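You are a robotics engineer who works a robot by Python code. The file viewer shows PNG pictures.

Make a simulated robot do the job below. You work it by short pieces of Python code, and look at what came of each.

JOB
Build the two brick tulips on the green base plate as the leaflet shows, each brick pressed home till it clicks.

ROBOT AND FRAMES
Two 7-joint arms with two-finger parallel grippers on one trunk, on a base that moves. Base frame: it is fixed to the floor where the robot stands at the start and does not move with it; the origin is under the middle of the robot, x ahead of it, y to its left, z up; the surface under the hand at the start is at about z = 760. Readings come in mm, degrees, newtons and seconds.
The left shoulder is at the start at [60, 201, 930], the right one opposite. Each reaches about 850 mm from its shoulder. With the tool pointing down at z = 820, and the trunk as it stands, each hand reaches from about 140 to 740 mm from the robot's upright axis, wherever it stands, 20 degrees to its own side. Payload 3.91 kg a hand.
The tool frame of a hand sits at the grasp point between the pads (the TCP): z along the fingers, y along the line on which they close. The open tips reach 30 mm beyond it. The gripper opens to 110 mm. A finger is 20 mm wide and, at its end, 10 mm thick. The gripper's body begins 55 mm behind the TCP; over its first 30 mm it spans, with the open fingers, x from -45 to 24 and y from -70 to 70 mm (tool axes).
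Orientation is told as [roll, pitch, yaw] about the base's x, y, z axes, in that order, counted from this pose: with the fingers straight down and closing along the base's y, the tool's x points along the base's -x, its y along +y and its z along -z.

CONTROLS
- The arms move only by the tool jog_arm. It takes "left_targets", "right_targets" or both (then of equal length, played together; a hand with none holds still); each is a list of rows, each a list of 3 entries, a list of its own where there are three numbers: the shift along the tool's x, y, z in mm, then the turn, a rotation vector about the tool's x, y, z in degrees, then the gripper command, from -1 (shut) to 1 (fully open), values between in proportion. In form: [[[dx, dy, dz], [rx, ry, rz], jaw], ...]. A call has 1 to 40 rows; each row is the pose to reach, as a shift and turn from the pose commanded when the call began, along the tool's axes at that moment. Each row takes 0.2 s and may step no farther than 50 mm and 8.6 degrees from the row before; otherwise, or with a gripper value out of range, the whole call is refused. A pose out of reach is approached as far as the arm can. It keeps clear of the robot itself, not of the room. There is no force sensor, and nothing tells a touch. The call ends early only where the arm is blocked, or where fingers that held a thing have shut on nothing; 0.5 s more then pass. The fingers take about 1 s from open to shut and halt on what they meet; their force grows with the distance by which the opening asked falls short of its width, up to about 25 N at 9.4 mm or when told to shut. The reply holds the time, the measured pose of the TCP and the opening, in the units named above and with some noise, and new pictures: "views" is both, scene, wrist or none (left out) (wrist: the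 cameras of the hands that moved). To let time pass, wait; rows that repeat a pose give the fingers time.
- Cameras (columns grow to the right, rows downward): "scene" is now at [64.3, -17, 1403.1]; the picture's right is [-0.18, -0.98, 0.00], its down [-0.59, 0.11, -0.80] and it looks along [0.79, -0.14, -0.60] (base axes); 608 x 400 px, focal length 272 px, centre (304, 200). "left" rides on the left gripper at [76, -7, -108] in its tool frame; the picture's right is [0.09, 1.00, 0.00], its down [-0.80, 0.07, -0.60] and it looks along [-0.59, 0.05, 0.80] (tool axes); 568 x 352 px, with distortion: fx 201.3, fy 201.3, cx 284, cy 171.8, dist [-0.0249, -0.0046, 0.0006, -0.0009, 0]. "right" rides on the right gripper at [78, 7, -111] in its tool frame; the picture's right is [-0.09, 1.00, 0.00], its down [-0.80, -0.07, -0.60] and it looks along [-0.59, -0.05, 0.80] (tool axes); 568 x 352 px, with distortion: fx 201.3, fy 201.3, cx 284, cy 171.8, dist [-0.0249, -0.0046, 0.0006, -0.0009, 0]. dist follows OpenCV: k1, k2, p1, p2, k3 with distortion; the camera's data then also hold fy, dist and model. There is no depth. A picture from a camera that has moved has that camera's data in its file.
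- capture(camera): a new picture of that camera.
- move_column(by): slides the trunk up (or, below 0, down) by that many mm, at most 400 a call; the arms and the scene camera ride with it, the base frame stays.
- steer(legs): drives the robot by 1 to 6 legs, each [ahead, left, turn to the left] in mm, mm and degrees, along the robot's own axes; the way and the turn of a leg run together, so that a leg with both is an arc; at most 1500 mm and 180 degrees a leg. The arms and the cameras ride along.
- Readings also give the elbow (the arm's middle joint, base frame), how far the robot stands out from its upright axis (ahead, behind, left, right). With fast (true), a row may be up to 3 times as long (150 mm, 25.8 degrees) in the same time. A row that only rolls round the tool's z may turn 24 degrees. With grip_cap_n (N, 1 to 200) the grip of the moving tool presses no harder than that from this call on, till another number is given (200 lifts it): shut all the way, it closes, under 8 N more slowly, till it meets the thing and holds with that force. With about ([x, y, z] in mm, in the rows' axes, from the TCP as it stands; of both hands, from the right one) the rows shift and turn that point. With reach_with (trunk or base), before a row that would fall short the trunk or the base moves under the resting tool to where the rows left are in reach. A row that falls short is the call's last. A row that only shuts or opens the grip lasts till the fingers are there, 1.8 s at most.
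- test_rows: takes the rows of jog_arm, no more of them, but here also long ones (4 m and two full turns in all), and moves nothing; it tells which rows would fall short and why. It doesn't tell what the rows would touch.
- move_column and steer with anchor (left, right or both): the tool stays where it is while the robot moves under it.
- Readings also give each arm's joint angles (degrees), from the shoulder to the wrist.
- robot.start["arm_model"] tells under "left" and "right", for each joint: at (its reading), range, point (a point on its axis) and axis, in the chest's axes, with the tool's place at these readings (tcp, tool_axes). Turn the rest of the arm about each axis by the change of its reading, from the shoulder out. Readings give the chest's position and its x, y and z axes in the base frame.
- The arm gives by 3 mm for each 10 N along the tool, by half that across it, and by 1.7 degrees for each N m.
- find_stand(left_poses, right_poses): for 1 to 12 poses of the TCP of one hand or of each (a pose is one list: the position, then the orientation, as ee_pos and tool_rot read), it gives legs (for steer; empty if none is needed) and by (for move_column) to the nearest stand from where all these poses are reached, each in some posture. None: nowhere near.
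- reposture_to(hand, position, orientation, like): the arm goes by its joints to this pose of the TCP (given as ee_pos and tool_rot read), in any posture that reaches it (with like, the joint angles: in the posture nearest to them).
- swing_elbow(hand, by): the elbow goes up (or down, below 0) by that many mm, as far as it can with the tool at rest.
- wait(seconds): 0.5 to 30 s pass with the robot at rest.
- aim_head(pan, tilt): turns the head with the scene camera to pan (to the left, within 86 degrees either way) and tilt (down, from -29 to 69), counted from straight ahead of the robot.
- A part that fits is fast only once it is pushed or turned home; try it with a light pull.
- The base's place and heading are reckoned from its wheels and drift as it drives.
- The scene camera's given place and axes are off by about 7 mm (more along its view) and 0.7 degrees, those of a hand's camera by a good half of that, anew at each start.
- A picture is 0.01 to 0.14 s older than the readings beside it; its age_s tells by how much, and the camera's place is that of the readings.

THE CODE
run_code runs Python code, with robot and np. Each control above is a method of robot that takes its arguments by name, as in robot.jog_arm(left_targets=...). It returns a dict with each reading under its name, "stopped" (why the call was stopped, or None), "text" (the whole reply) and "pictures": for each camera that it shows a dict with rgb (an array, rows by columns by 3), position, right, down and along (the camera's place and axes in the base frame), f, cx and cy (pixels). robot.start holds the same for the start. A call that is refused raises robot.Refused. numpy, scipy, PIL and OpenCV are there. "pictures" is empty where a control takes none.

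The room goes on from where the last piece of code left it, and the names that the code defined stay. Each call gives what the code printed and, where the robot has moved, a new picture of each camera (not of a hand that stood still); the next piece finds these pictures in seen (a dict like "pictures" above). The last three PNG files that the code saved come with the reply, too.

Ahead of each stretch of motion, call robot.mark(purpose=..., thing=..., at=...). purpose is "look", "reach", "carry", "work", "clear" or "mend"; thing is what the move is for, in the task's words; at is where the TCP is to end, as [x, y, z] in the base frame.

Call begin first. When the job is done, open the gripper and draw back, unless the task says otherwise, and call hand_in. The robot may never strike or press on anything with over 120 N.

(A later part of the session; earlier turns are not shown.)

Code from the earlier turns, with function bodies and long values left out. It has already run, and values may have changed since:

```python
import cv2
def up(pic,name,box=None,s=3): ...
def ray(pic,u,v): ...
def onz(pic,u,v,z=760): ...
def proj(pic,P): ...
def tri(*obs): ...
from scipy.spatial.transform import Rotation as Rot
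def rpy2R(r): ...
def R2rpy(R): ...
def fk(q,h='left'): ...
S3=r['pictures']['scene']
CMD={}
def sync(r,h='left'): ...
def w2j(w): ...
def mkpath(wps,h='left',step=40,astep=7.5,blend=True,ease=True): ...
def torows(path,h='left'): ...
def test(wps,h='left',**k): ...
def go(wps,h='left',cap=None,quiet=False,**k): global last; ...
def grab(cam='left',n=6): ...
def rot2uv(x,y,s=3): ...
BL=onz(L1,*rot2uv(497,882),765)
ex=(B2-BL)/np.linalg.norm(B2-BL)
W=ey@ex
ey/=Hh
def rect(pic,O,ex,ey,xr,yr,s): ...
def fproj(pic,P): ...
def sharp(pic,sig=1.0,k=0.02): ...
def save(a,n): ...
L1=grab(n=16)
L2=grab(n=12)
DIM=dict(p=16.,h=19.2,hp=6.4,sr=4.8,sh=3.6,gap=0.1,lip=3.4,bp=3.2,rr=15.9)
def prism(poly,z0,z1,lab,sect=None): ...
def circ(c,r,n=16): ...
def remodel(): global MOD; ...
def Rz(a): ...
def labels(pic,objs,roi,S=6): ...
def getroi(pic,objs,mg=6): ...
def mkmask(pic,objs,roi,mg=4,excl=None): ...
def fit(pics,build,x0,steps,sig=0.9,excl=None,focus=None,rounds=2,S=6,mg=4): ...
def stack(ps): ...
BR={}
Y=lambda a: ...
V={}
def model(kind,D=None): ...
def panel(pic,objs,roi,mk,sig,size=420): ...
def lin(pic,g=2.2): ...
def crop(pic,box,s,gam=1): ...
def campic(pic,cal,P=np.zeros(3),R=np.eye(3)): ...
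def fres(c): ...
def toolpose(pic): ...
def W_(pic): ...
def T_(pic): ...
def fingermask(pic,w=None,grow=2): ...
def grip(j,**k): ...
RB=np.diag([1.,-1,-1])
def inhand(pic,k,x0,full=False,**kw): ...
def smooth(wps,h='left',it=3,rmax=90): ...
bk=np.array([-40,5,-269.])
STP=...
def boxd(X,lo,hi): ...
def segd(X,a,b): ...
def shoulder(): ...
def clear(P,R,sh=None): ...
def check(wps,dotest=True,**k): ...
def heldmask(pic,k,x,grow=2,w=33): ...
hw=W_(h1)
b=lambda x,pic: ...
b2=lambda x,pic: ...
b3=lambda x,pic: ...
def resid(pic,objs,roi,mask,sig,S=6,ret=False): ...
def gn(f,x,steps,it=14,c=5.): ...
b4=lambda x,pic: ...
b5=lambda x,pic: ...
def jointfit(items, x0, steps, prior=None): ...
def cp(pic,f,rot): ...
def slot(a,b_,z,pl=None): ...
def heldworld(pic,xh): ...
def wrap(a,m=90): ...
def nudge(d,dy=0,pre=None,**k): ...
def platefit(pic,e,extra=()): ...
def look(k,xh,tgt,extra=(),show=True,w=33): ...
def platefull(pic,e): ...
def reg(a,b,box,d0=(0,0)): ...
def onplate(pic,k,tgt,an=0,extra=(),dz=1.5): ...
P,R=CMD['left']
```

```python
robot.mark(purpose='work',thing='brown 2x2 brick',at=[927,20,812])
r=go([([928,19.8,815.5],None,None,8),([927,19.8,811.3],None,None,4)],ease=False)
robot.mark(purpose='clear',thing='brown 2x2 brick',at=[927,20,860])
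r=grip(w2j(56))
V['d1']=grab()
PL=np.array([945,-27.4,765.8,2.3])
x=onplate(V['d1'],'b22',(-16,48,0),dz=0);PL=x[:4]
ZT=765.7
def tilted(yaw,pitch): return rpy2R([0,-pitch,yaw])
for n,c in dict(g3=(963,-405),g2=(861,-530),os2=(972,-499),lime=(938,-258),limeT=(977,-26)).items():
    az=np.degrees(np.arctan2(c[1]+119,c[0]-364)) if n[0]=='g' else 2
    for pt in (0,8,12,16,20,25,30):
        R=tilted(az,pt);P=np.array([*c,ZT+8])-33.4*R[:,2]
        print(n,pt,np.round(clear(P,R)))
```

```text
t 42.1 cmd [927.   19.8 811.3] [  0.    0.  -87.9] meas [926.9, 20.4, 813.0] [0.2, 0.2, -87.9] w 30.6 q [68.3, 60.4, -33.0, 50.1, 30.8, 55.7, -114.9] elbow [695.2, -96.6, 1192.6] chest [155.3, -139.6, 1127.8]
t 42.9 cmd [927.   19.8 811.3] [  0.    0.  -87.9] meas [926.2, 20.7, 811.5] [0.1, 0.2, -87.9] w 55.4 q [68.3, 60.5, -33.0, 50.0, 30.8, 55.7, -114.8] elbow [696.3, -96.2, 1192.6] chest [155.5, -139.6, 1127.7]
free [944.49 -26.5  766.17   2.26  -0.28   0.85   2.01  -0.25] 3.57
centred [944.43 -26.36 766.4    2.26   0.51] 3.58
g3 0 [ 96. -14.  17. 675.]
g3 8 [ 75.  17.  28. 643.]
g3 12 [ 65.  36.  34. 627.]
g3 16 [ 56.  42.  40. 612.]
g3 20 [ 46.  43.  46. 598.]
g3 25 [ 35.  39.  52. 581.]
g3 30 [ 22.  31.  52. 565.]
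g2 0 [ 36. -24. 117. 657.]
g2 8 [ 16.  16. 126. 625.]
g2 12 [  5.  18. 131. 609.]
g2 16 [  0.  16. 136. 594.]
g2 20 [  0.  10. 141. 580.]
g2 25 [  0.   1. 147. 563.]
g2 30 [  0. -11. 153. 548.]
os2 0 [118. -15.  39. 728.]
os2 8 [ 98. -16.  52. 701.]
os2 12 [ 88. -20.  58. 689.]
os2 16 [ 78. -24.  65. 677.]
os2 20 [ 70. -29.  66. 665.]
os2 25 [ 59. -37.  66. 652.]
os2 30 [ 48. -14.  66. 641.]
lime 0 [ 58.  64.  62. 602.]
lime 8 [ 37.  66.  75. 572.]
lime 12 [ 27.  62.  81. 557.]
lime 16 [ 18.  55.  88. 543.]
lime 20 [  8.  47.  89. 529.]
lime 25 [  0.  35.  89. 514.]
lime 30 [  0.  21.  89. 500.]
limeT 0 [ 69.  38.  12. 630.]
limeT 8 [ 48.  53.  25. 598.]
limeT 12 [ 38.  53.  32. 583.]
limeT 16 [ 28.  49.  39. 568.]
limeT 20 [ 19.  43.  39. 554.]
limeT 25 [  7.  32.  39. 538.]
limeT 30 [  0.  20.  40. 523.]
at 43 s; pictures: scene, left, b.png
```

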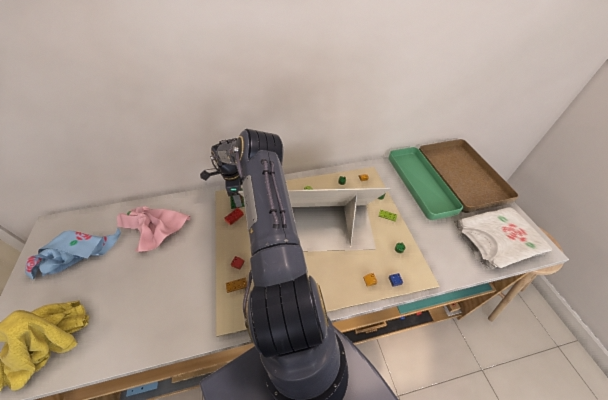

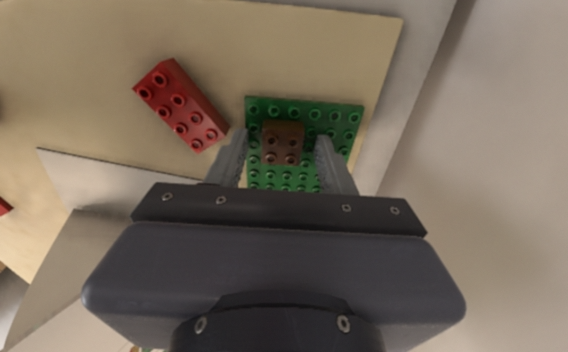

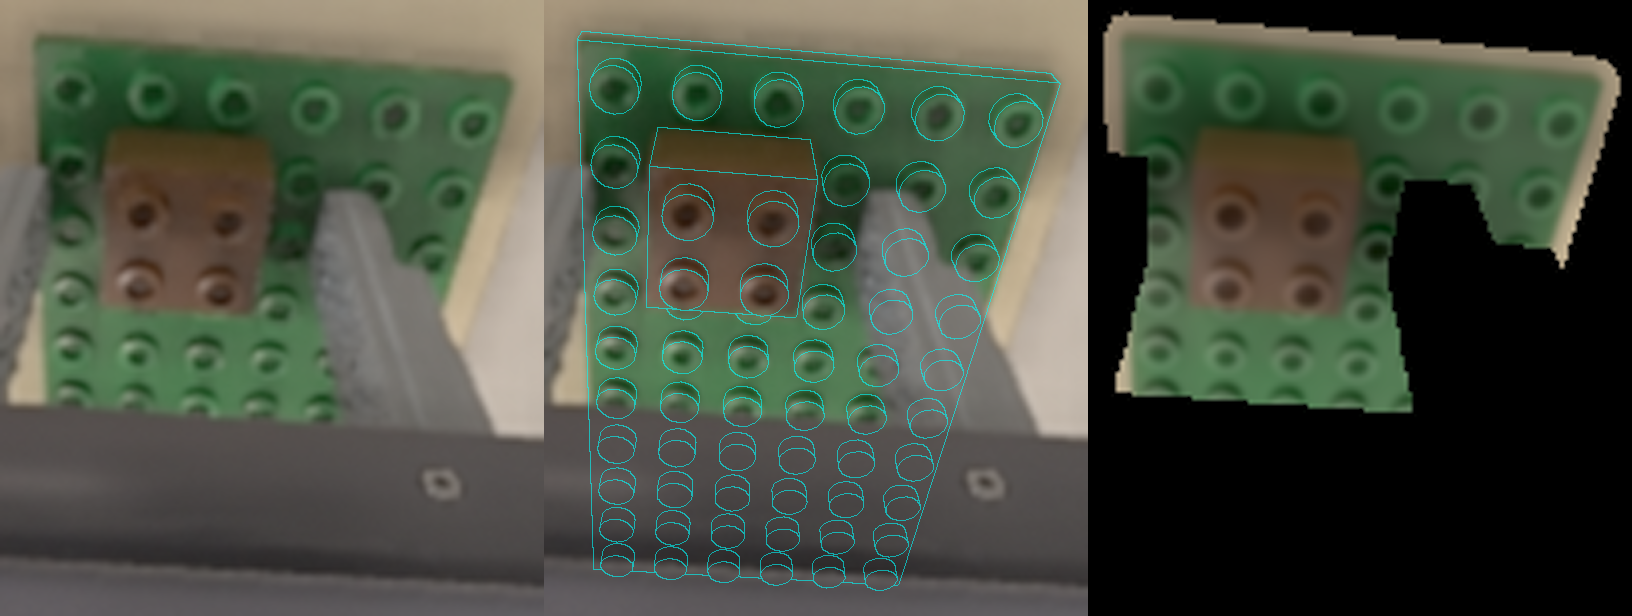

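```python
tasks=dict(g3=((963,-405,8),-19,0),g3b=((963,-405,8),-109,0),g3p=((963,-405,8),-19,8),g2=((861,-530,8),-20,0),g2b=((861,-530,8),-88,0),os2=((972,-499,6),2,12),os2b=((972,-499,6),2,16),lime=((938,-258,8),2,10),limeT=((977,-26,14),2,10),lime24=((765,-527,1),58,0),lime24b=((765,-527,1),-122,0),red=((930,-75,13),-88,0),org=((926,21,30),-88,0),orgs=((926,37,55),-88,0),red24=((849,36,6),-51,0),g1=((624,-516,6),-88,0),rs1=((658,24,6),-119,0),rs2=((588,-115,6),0,0),os1=((533,-383,6),-86,0))
for dy in (-80,-110,-140):
    sh=shoulder()+[-dy*.07,dy,0]
    print(dy,{n:np.round(clear(np.array(c)+[0,0,ZT]-33.4*tilted(a,pt)[:,2],tilted(a,pt),sh)).astype(int).tolist() for n,(c,a,pt) in tasks.items()})
# brick estimates from earlier hand pictures
def search(q,k,uv,z=None,excl=None,sig=.95):
    z=ZT if z is None else z
    c=onz(q,*uv,z+MOD[k]['h']*.6);b=lambda x,pic:[(MOD[k],np.array([x[0],x[1],z]),Rz(x[2]))]
    roi=getroi(q,b([c[0],c[1],45],q),5);mk=np.ones((roi[3]-roi[1],roi[2]-roi[0]),bool)
    if excl is not None: mk&=~excl[roi[1]:roi[3],roi[0]:roi[2]]
    rng={'slope':range(0,360,30),'round':range(0,90,18),'b22':range(0,90,22)}.get(k,range(0,180,20))
    res=[fit(q,b,[c[0],c[1],a],[.7,.7,3],sig=sig,rounds=1,mg=4,S=4,excl=excl) for a in rng]
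    x=min(res,key=lambda r:np.sum(resid(q,b(r[0],q),roi,mk,sig)**2))[0]
    return fit(q,b,x,[.3,.3,1.5],sig=sig,rounds=1,excl=excl)
ps=[]
for n,k,q,uv in [('g2','round',W_(L1),(452,53)),('rs2','slope',hw,(16,184))]:
    x=search(q,k,uv);print(n,x);BR[n]=(k,x[0]);ps.append(panel(*fit.last[0],size=300))
save(stack(ps),'b.png')
print(tri((W_(L1),*rot2uv(1452,528)),(W_(L2),74,122.5)),tri((S3,713/3-.5,576/3-.5),(W_(L1),*rot2uv(1452,528))),onz(W_(L2),381,170,1031),onz(W_(L2),74,122.5,1031))
```

```text
-80 {'g3': [96, 34, 22, 640], 'g3b': [101, 34, 14, 640], 'g3p': [75, 65, 34, 607], 'g2': [35, 45, 128, 605], 'g2b': [53, 45, 127, 605], 'os2': [87, 17, 58, 643], 'os2b': [78, 32, 65, 630], 'lime': [32, 76, 78, 544], 'limeT': [45, 51, 28, 601], 'lime24': [0, 29, 210, 530], 'lime24b': [17, 29, 218, 530], 'red': [27, 63, 37, 584], 'org': [49, 55, 37, 605], 'orgs': [63, 71, 36, 607], 'red24': [1, 33, 100, 546], 'g1': [46, 32, 363, 425], 'rs1': [48, 42, 300, 381], 'rs2': [73, 78, 403, 261], 'os1': [73, 96, 447, 274]}
-110 {'g3': [96, 55, 22, 628], 'g3b': [101, 55, 14, 628], 'g3p': [75, 75, 34, 596], 'g2': [35, 59, 128, 587], 'g2b': [53, 59, 127, 587], 'os2': [87, 43, 58, 627], 'os2b': [78, 49, 65, 614], 'lime': [32, 77, 78, 539], 'limeT': [45, 47, 28, 609], 'lime24': [0, 34, 210, 510], 'lime24b': [17, 34, 218, 510], 'red': [27, 60, 37, 589], 'org': [49, 48, 37, 614], 'orgs': [63, 63, 36, 618], 'red24': [1, 30, 100, 557], 'g1': [46, 32, 363, 402], 'rs1': [48, 42, 300, 398], 'rs2': [73, 78, 403, 270], 'os1': [73, 92, 447, 254]}
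-140 {'g3': [96, 69, 22, 619], 'g3b': [101, 69, 14, 619], 'g3p': [75, 83, 34, 587], 'g2': [35, 71, 128, 571], 'g2b': [53, 71, 127, 571], 'os2': [87, 60, 58, 613], 'os2b': [78, 62, 65, 600], 'lime': [32, 78, 78, 536], 'limeT': [45, 41, 28, 617], 'lime24': [0, 38, 210, 491], 'lime24b': [17, 38, 218, 491], 'red': [27, 57, 37, 595], 'org': [49, 41, 37, 625], 'orgs': [63, 53, 36, 629], 'red24': [1, 24, 100, 570], 'g1': [46, 33, 363, 379], 'rs1': [48, 42, 300, 416], 'rs2': [73, 79, 403, 282], 'os1': [73, 89, 447, 235]}
g2 (array([ 858.05492991, -529.37241041,   30.09685899]), np.float64(5.257064041431281), array([0.11219582, 0.13338506, 0.83571864]))
rs2 (array([ 587.15795468, -107.03462288,  110.21243992]), np.float64(7.526408243734628), array([0.10408316, 0.1127397 , 0.49951059]))
(array([ 732.12276682,  -26.52544772, 1032.04191108]), [0.3, 0.3]) (array([ 736.63808221,  -29.05043498, 1034.03496459]), [1.1, 1.1]) [ 686.89280089 -437.02197482 1031.        ] [ 730.63638738  -24.46729249 1031.        ]
at 43 s; pictures: b.png
```

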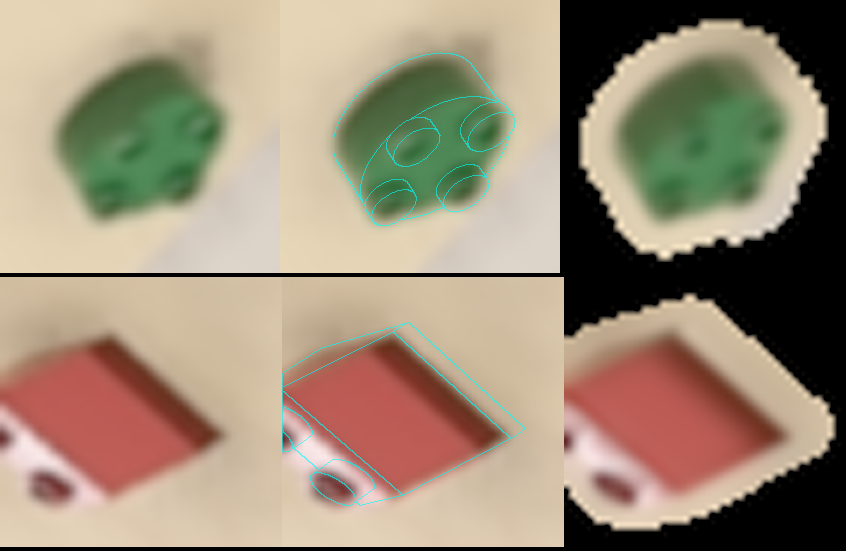

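```python
WALL=[1040.,np.radians(4)]
TL=np.array([733,-25,1034.]);TRr=np.array([686,-445,1034.]);dn=np.array([138,-16,-269.])
def mkstand():
    global STP
    STP=np.array([TL+(TRr-TL)*a+dn*b for a in np.linspace(0,1,43) for b in np.linspace(0,1,40)]+[TL+(TRr-TL)*a+dn*.15+(bk-dn*.15)*b for a in (.22,.78) for b in np.linspace(0,1,25)])
mkstand()
Sa=grab('scene',6)
robot.mark(purpose='reach',thing='green round brick',at=[963,-405,805])
r=go(smooth([([927,19.8,860],None),([930,-50,900],Y(-92),w2j(62))]))
V['pre']=grab()
a=np.radians(-86+67.5)
r=robot.steer(legs=[[110*np.cos(a),110*np.sin(a),0]]);last=r;print(r['text'])
sync(r);sync(r,'right')
V['post']=grab(n=10)
save(rect(sharp(V['post'],.85,.01),BL,ex,ey,(120,W+10),(-30,150),5)*1.2,'a.png')
up(sharp(V['post']),'b.png',(0,0,568,220),3);up(sharp(V['pre']),'c.png',(0,0,568,220),3)
```

```text
t 44.5 cmd [930. -50. 900.] [  0.   0. -92.] meas [930.3, -48.4, 900.4] [-0.1, 0.1, -91.9] w 62.1 q [57.8, 49.4, -34.9, 57.4, 24.9, 59.9, -111.0] elbow [672.3, -138.8, 1265.1] chest [155.5, -139.7, 1127.8]
t: 46.1
left_ee_pos: [938.0, -160.4, 901.0]
left_tool_rot: [-0.1, 0.1, -92.0]
left_gripper_width: 62.1
left_joint angles: [57.7, 49.4, -34.9, 57.3, 24.9, 59.9, -111.0]
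left_elbow: [680.0, -250.1, 1261.8]
right_ee_pos: [180.0, -695.6, 1192.7]
right_tool_rot: [-0.1, 0.2, -67.5]
right_gripper_width: 110.2
right_joint angles: [-18.8, 14.4, 2.6, 92.4, -19.5, 81.3, 25.8]
right_elbow: [-52.2, -490.4, 1446.2]
trunk travel left (down, up): [-574.0, 16.0]
robot x, y, heading: [158.2, -249.4, -67.4]
stands out: [470.0, 287.0, 813.0, 358.0]
chest position: [163.0, -252.7, 1129.6]
chest axes: [[0.3832, -0.9237, -0.0018], [0.9237, 0.3832, -0.0012], [0.0018, -0.0012, 1.0]]
head pan, tilt: [58.0, 50.0]
at 46 s; pictures: scene, right, left, a.png, b.png, c.png
```

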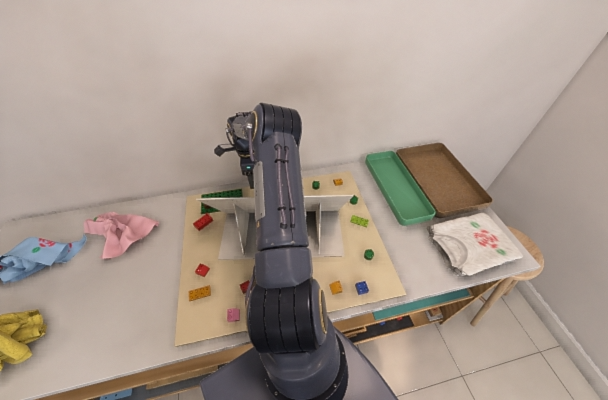

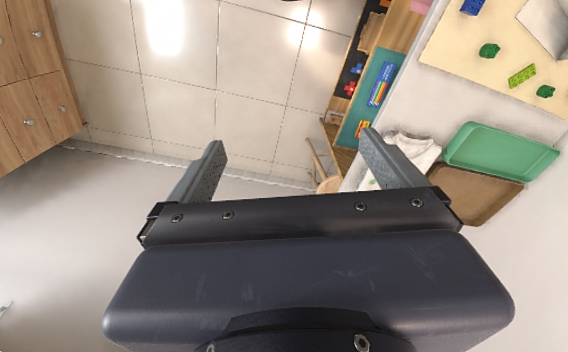

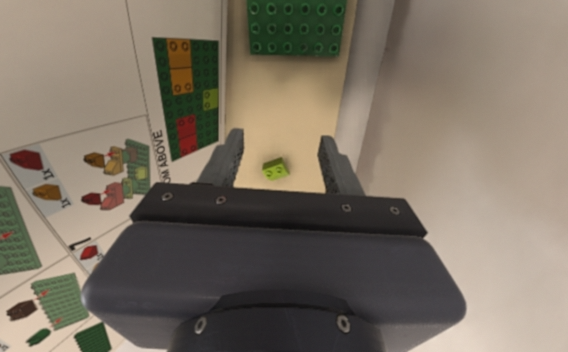

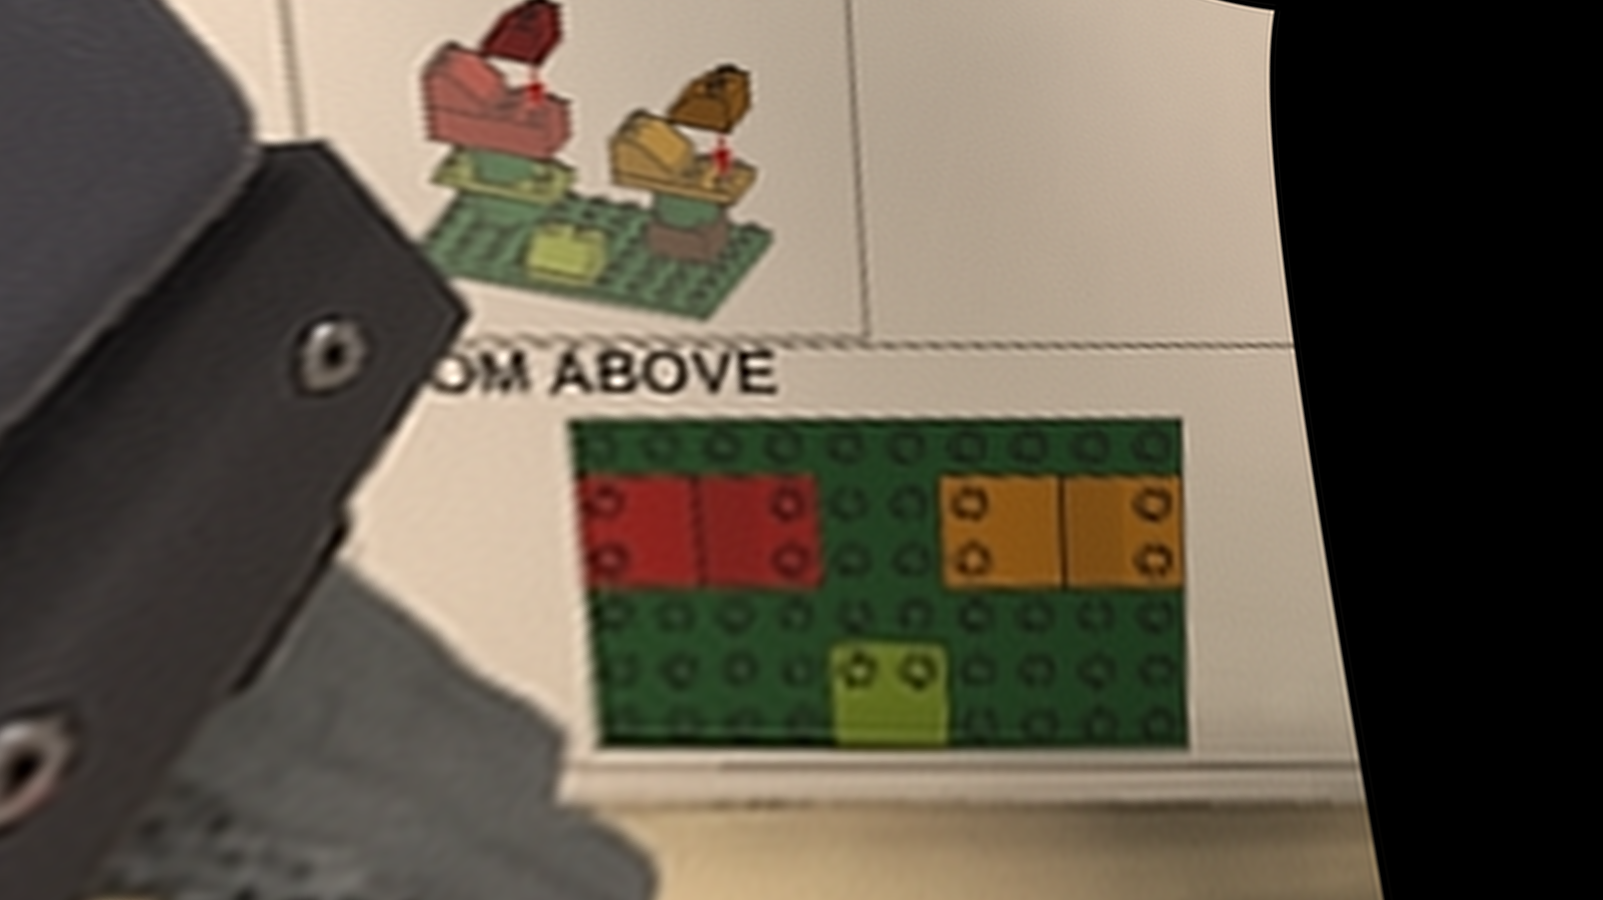

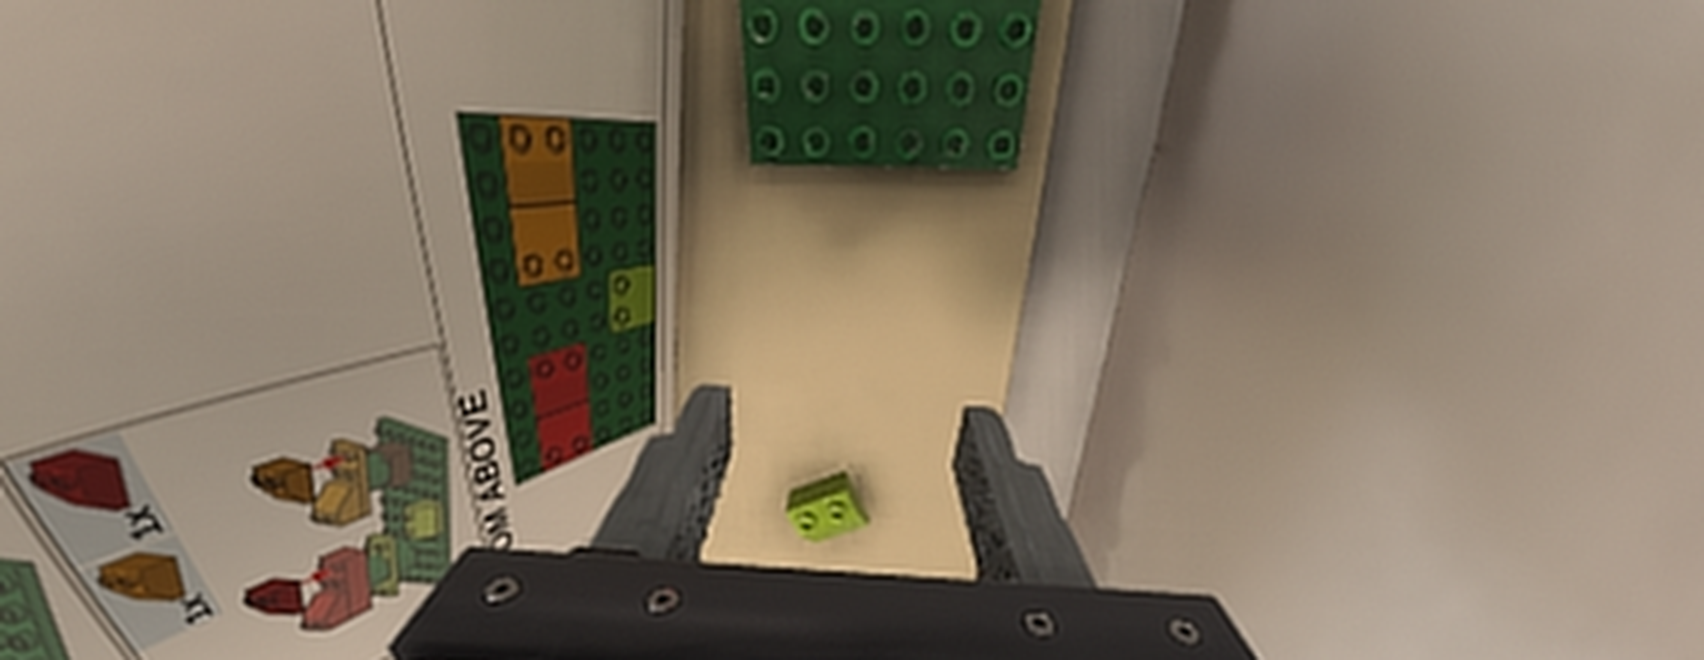

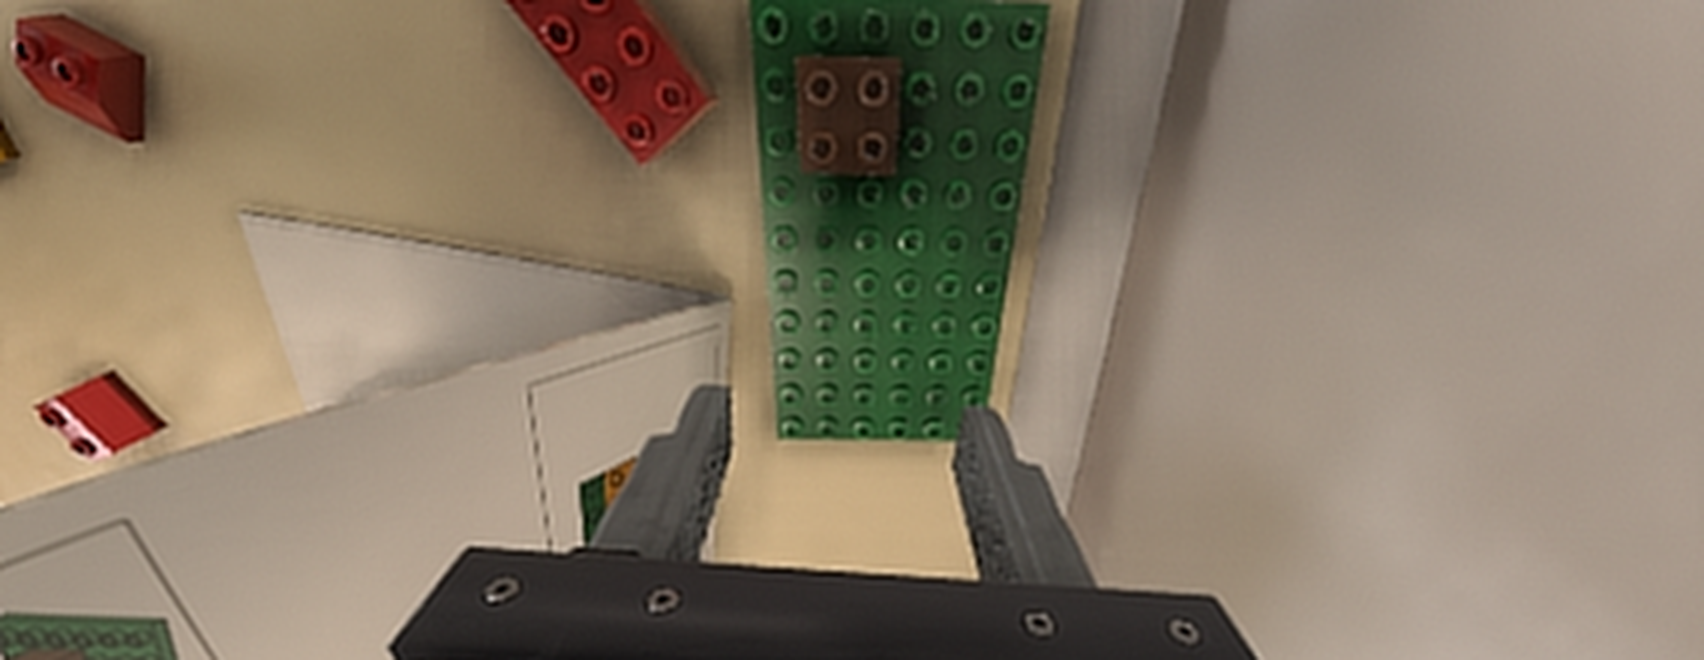

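```python
BUILT=[('b22',-16,48,0,0)]
pa=platefit(V['pre'],fingermask(V['pre']),BUILT);pb=platefit(V['post'],fingermask(V['post']));print(pa,pb);ps=[panel(*fit.last[0],size=300)]
q=W_(V['pre'])
print(platefull(V['pre'],fingermask(V['pre'])|(cv2.dilate(labels(q,[(MOD['b22'],slot(-16,48,0),Rz(2))],(0,0,568,352),1),np.ones((7,7)))>0))[0])
DIM.update(lip=6.0,y0=0.);remodel()
for n,qq,uv in [('rs1',q,(27,25)),('rs2',q,(33,137)),('lime',W_(V['post']),(275,168))]:
    x=search(qq,'slope',uv);print(n,x);BR[n]=('slope',x[0])
    ks=['lip','y0','h']
    x2=fit(qq,lambda x,pic:[(model('slope',{**DIM,**dict(zip(ks,x[3:]))}),np.array([x[0],x[1],ZT]),Rz(x[2]))],[*x[0],6,0,19.2],[.3,.3,1,.5,.5,.5],sig=.95,rounds=1);print(x2);ps.append(panel(*fit.last[0],size=400))
save(stack(ps),'b.png')
print(onz(q,732/3-.5,298/3-.5,768),onz(W_(V['post']),678/3-.5,400/3-.5,768),onz(W_(V['post']),686/3-.5,20/3-.5,768))
```

```text
(array([944.46804714, -26.59069103, 766.71526082,   2.35615134]), np.float64(3.5787891038330457), array([0.02763159, 0.02821869, 0.10997534, 0.02984274])) (array([944.72940515, -27.23515826, 766.36671438,   2.31390219]), np.float64(2.1676513332827865), array([0.05063591, 0.02681473, 0.20345243, 0.05168037]))
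[944.40011614 -26.5389853  766.99084248   2.35390265   0.55843113   0.41276163]
rs1 (array([656.49318064,  25.89899687, 330.31531258]), np.float64(3.4659211511274415), array([0.06967861, 0.05702909, 0.28664117]))
(array([656.48194891,  26.05346099, 330.71787233,   6.83432638,   0.06594714,  18.91358342]), np.float64(3.3342848100995552), array([0.12377035, 0.0604499 , 0.2791184 , 0.25063304, 0.24627286, 0.15017314]))
rs2 (array([ 580.14202068, -109.62378664,  109.38805978]), np.float64(5.4521084477310255), array([0.06192953, 0.06149731, 0.2640441 ]))
(array([ 580.06612862, -109.66115156,  109.47793014,    5.95633268,   -0.76487547,   19.34035969]), np.float64(5.244947344116513), array([0.11719187, 0.07173731, 0.25128861, 0.24839681, 0.19723275, 0.11801973]))
lime (array([ 932.93689931, -261.14715854,   26.05485277]), np.float64(3.152336800427112), array([0.09161072, 0.09792018, 0.41290936]))
(array([ 932.90314968, -261.33380199,   26.1959547 ,    5.72462409,   -0.72209899,   18.61488575]), np.float64(3.099014829119632), array([0.09013811, 0.16851852, 0.4023154 , 0.58006408, 0.92257504, 0.2881972 ]))
[881.93578837 -45.55503293 768.        ] [ 861.88408476 -205.4222582   768.        ] [879.82796791 -68.01438268 768.        ]
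at 46 s; pictures: b.png
```

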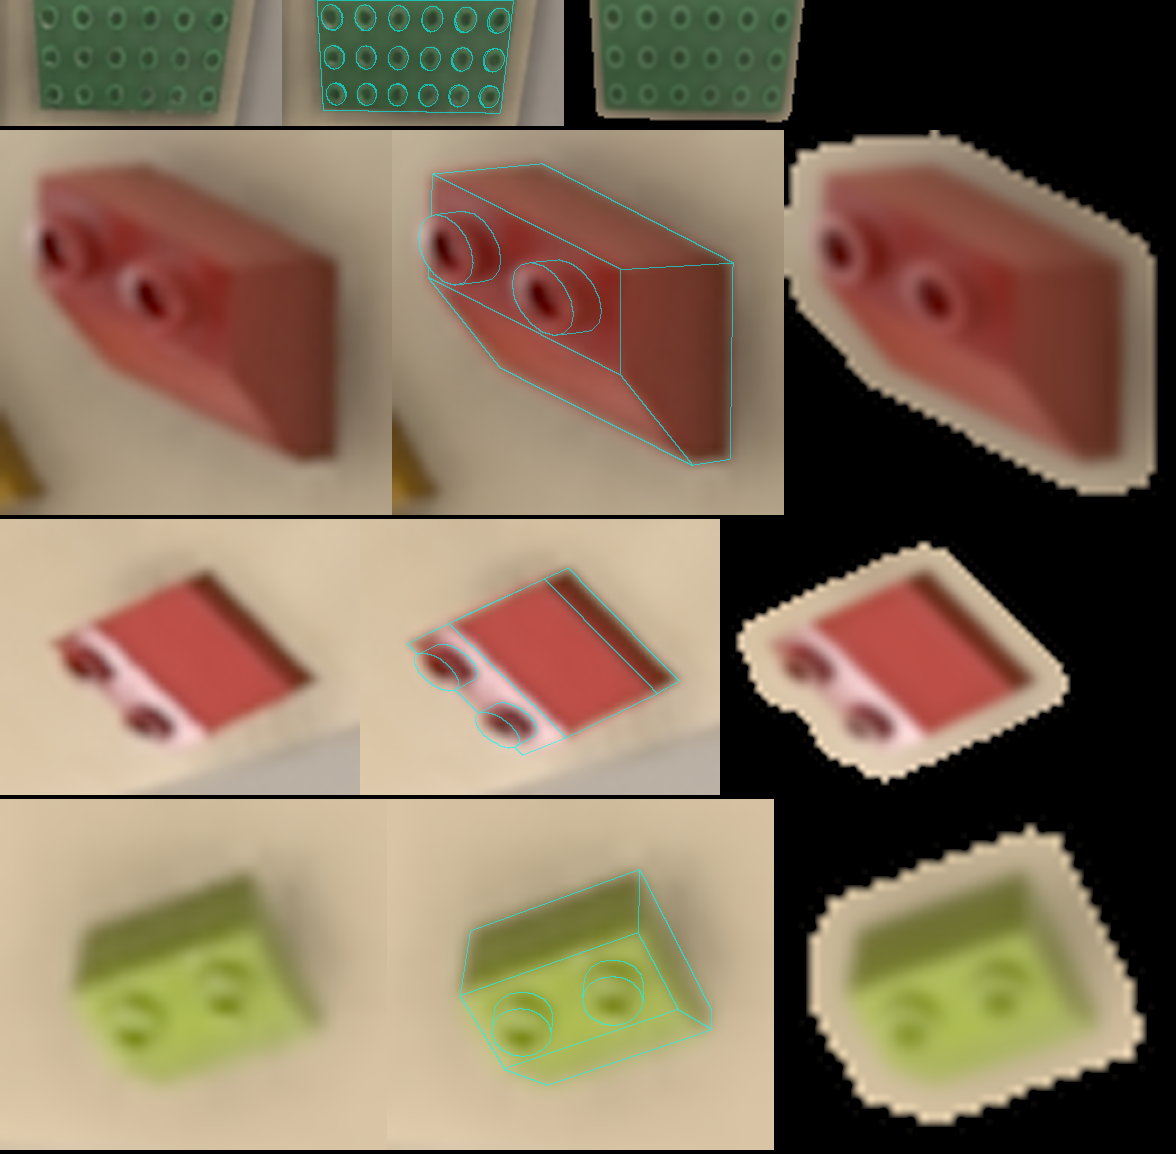

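```python
PL=np.array([944.7,-27.1,766.1,2.32]);ZT=766.0
DIM.update(lip=6.2,y0=-.3);remodel()
dn=np.array([143,-18,-268.]);mkstand()
wps=smooth([([955,-370,895],Y(-106)),([962,-405,848],Y(-109))])
if check(wps):
    r=go(wps)
    V['g3a']=pic=grab();q=W_(pic)
    x=search(q,'round',fproj(q,[963,-405,778])[0],excl=fingermask(pic));print(x);save(panel(*fit.last[0]),'b.png');BR['g3']=('round',x[0])
    up(sharp(pic),'a.png',(0,0,568,220),3)
```

```text
rows 8 min clearance hand/arm/wall [74. 82. 33.] at [0 7 7] reach 571.0 621.0
every row is in reach
t 48.8 cmd [ 962. -405.  848.] [   0.    0. -109.] meas [961.4, -404.2, 849.4] [-0.3, 0.2, -109.0] w 62.1 q [41.3, 66.8, -33.3, 35.4, 19.6, 65.8, -98.5] elbow [679.3, -352.7, 1185.4] chest [162.9, -251.9, 1128.4]
(array([ 961.4529871 , -406.50355645,   43.0854487 ]), np.float64(7.880198262804654), array([0.15331357, 0.15529708, 0.92176196]))
at 49 s; pictures: scene, left, b.png, a.png
```

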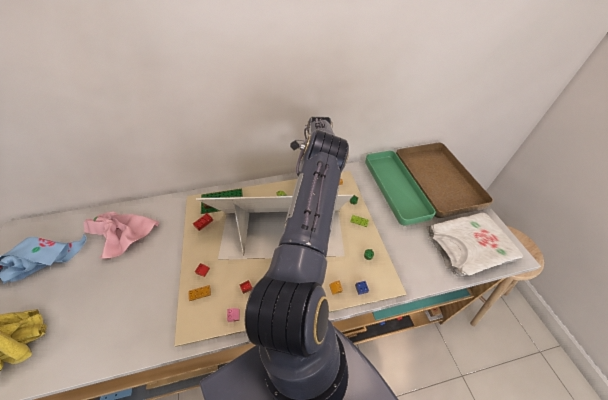

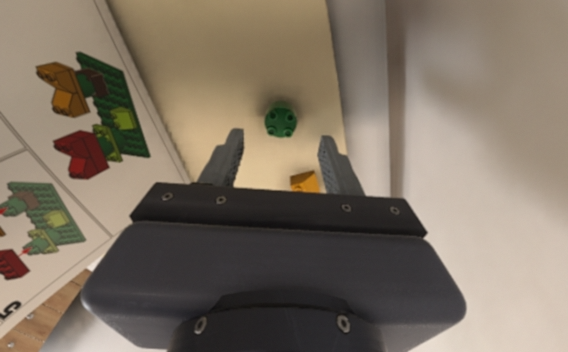

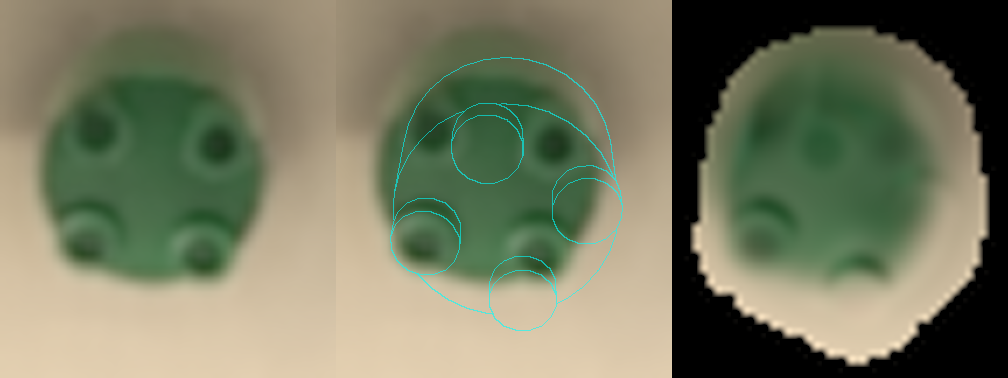

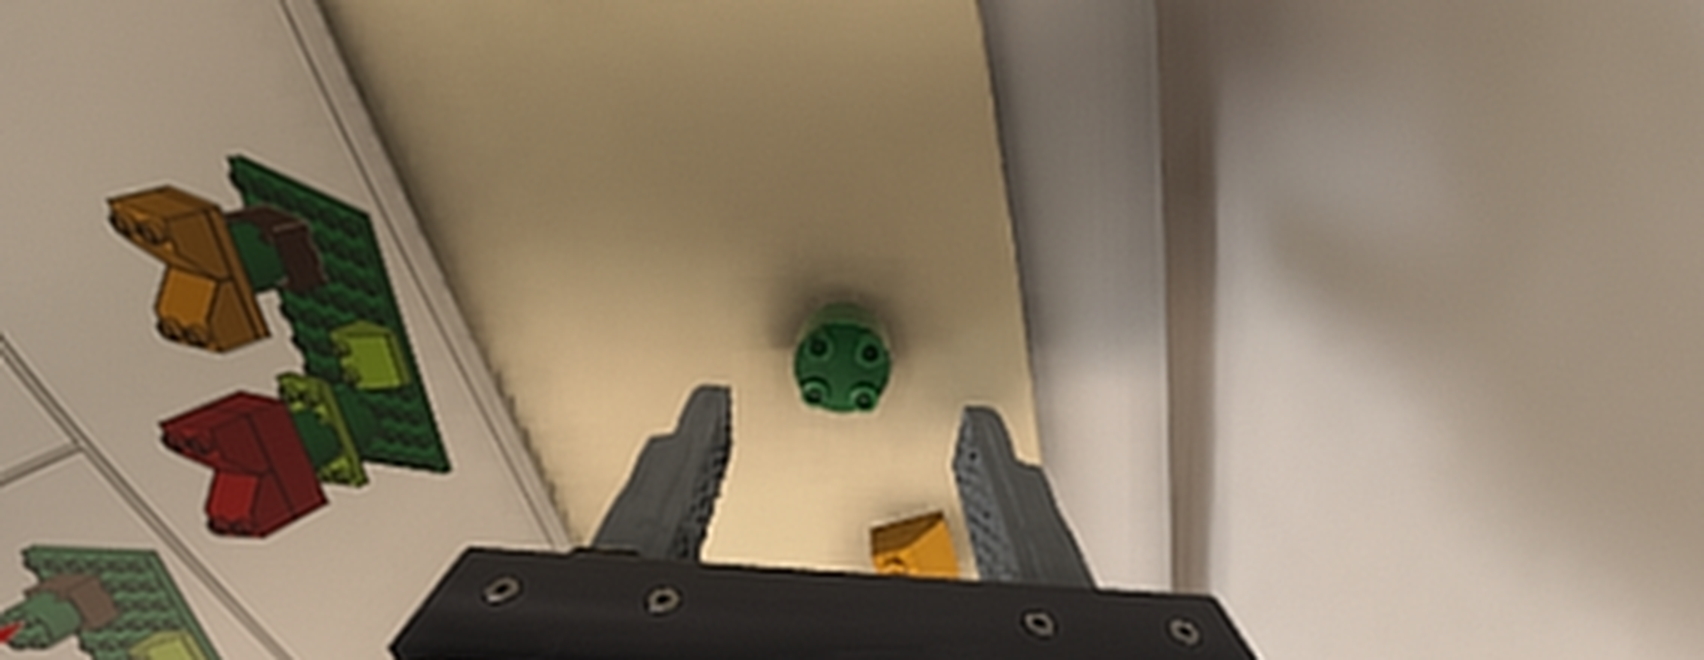

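```python
def grid(q,b,x0,axes,excl=None,focus=None,mg=12):
    ob=b(np.array(x0,float),q);fo=ob if focus is None else [ob[i] for i in focus]
    roi=getroi(q,fo,mg);mk=np.ones((roi[3]-roi[1],roi[2]-roi[0]),bool)
    if excl is not None: mk&=~excl[roi[1]:roi[3],roi[0]:roi[2]]
    import itertools
    best=min(((np.sum(np.sqrt(25+resid(q,b(np.array(x0)+d,q),roi,mk,1.1,3)**2)),d) for d in itertools.product(*axes)))
    return np.array(x0)+best[1]
def locate(pic,n,x0=None,rng=8,ar=(-8,0,8)):
    k=BR[n][0];x0=BR[n][1] if x0 is None else x0;q=W_(pic);e=fingermask(pic)
    b=lambda x,pic:[(MOD[k],np.array([x[0],x[1],ZT]),Rz(x[2]))]
    g=np.arange(-rng,rng+.1,2.)
    x=grid(q,b,x0,[g,g,ar],e)
    x,rms,cov=fit(q,b,x,[.3,.3,1.5],sig=.95,excl=e);save(panel(*fit.last[0]),'b.png')
    x4=fit(q,lambda x,pic:[(MOD[k],x[:3],Rz(x[3]))],[x[0],x[1],ZT,x[2]],[.3,.3,1,1.5],sig=.95,excl=e,rounds=1)[0]
    print(n,x.round(2),'rms',round(rms,2),'free z',x4.round(2),'tool-cmd',(toolpose(pic)[0]-pic['cmd'][0]).round(2));BR[n]=(k,x);return x
x=locate(pic,'g3',[963,-405,-19])
save(rect(sharp(q,.85,.01),np.array([829,-463,766.]),np.array([.123,.992,0]),np.array([-.466,.058,.883]),(30,200),(-5,110),8)*1.3,'a.png')
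```

```text
g3 [ 960.35 -401.36  -20.47] rms 3.46 free z [ 959.67 -403.47  761.18  -20.51] tool-cmd [-0.47  0.37  1.56]
at 49 s; pictures: b.png, a.png
```

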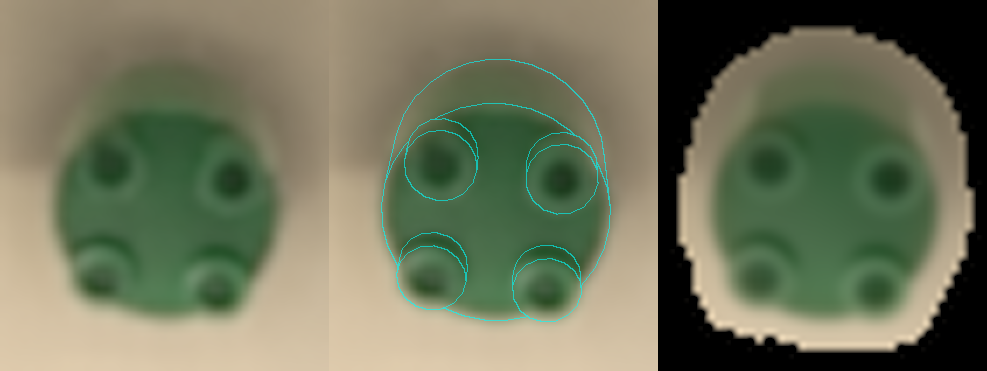

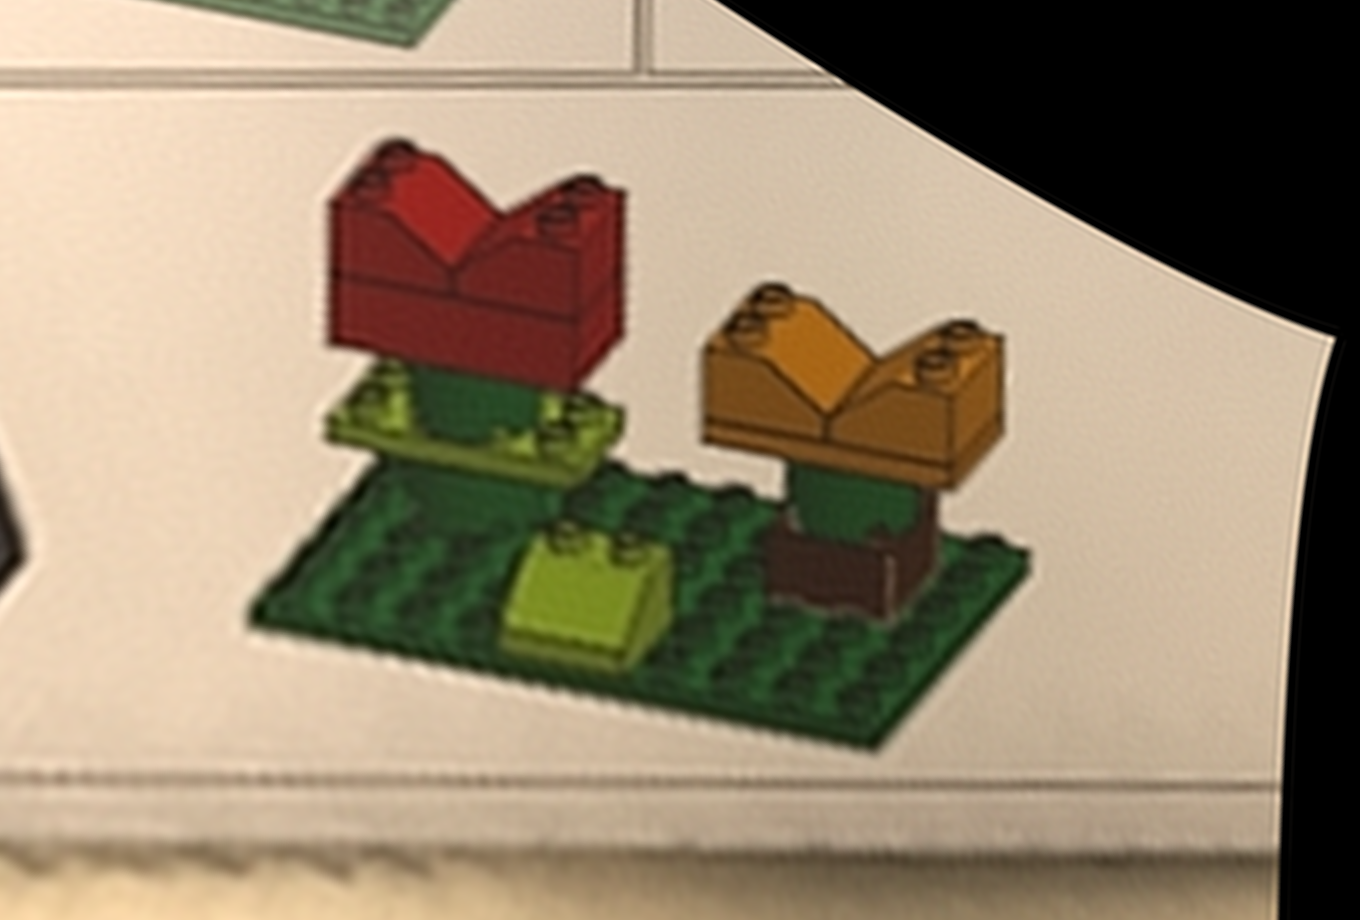

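```python
def inhand2(pic,k,x0,fixz=True,fixyaw=False,pitch=0,w=33):
    Rp=Rot.from_euler('y',pitch,degrees=True).as_matrix()
    free=[0,1]+([] if fixz else [2])+([] if fixyaw else [3])
    def full(x):
        y=np.array(x0,float);y[free]=x;return y
    b=lambda x,q:[(MOD[k],full(x)[:3],Rp@RB@Rz(full(x)[3]))]
    x,rms,cov=fit(T_(pic),b,np.array(x0,float)[free],np.array([.3,.3,1,1.5])[free],sig=.95,excl=fingermask(pic,w,1))
    return full(x),round(rms,2)
def descend_grip(n,P,R,mid=28):
    pic=V[n+'a'];d=-R[:,2]
    r=go([(np.array(P)+[0,0,mid],R,None),(P,R,None)],step=20,ease=False)
    V[n+'b']=grab()
    r=grip(-1)
    V[n+'c']=pic=grab();up(sharp(pic),'a.png',(214,90,354,200),7);return pic
robot.mark(purpose='reach',thing='green round brick',at=[960,-402,806])
pic=descend_grip('g3',[960.5,-401.9,804.5],Y(-110.4))
z=toolpose(pic)[0][2]-ZT;print(z,toolpose(V['g3b'])[0][2]-ZT)
print(inhand2(pic,'round',[0,0,z,0],False));XH,rms=inhand2(pic,'round',[0,0,z,0]);print(XH,rms);save(panel(*fit.last[0]),'b.png')
ks=['rr','h','sh','sr','hr']
for nm in ('g3a','g3b'):
    print(fit(W_(V[nm]),lambda x,pic:[(model('round',{**DIM,**dict(zip(ks,x[4:]))}),x[:3],Rz(x[3]))],[960.3,-401.4,ZT,-20.5]+[DIM[q] for q in ks],[.3,.3,1,1.5,.3,.5,.5,.3,.3],sig=.95,excl=fingermask(V[nm]))[0].round(2))
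```

```text
t 49.9 cmd [ 960.5 -401.9  804.5] [   0.     0.  -110.4] meas [959.8, -400.7, 804.8] [0.0, 0.2, -110.3] w 62.1 q [43.6, 71.8, -32.0, 32.6, 19.6, 62.8, -99.7] elbow [681.0, -349.9, 1154.3] chest [163.1, -251.8, 1128.4]
t 50.6 cmd [ 960.5 -401.9  804.5] [   0.     0.  -110.4] meas [959.9, -400.8, 804.7] [0.0, -0.3, -110.3] w 30.5 q [43.9, 71.8, -31.7, 32.3, 19.7, 63.1, -99.9] elbow [687.1, -348.1, 1151.4] chest [163.0, -251.9, 1128.4]
38.69673037770906 38.74521662859661
(array([-3.17833839, -0.0226365 , 41.69049923,  0.15323084]), np.float64(3.99))
[-1.32900511 -0.09934851 38.69673038  0.18817154] 4.08
[ 960.25 -401.65  766.08  -20.48   15.25   18.59    4.72    4.22    3.23]
[ 959.6  -401.4   775.91  -20.49   15.16   10.83    4.29    4.28    2.96]
at 51 s; pictures: scene, left, a.png, b.png
```

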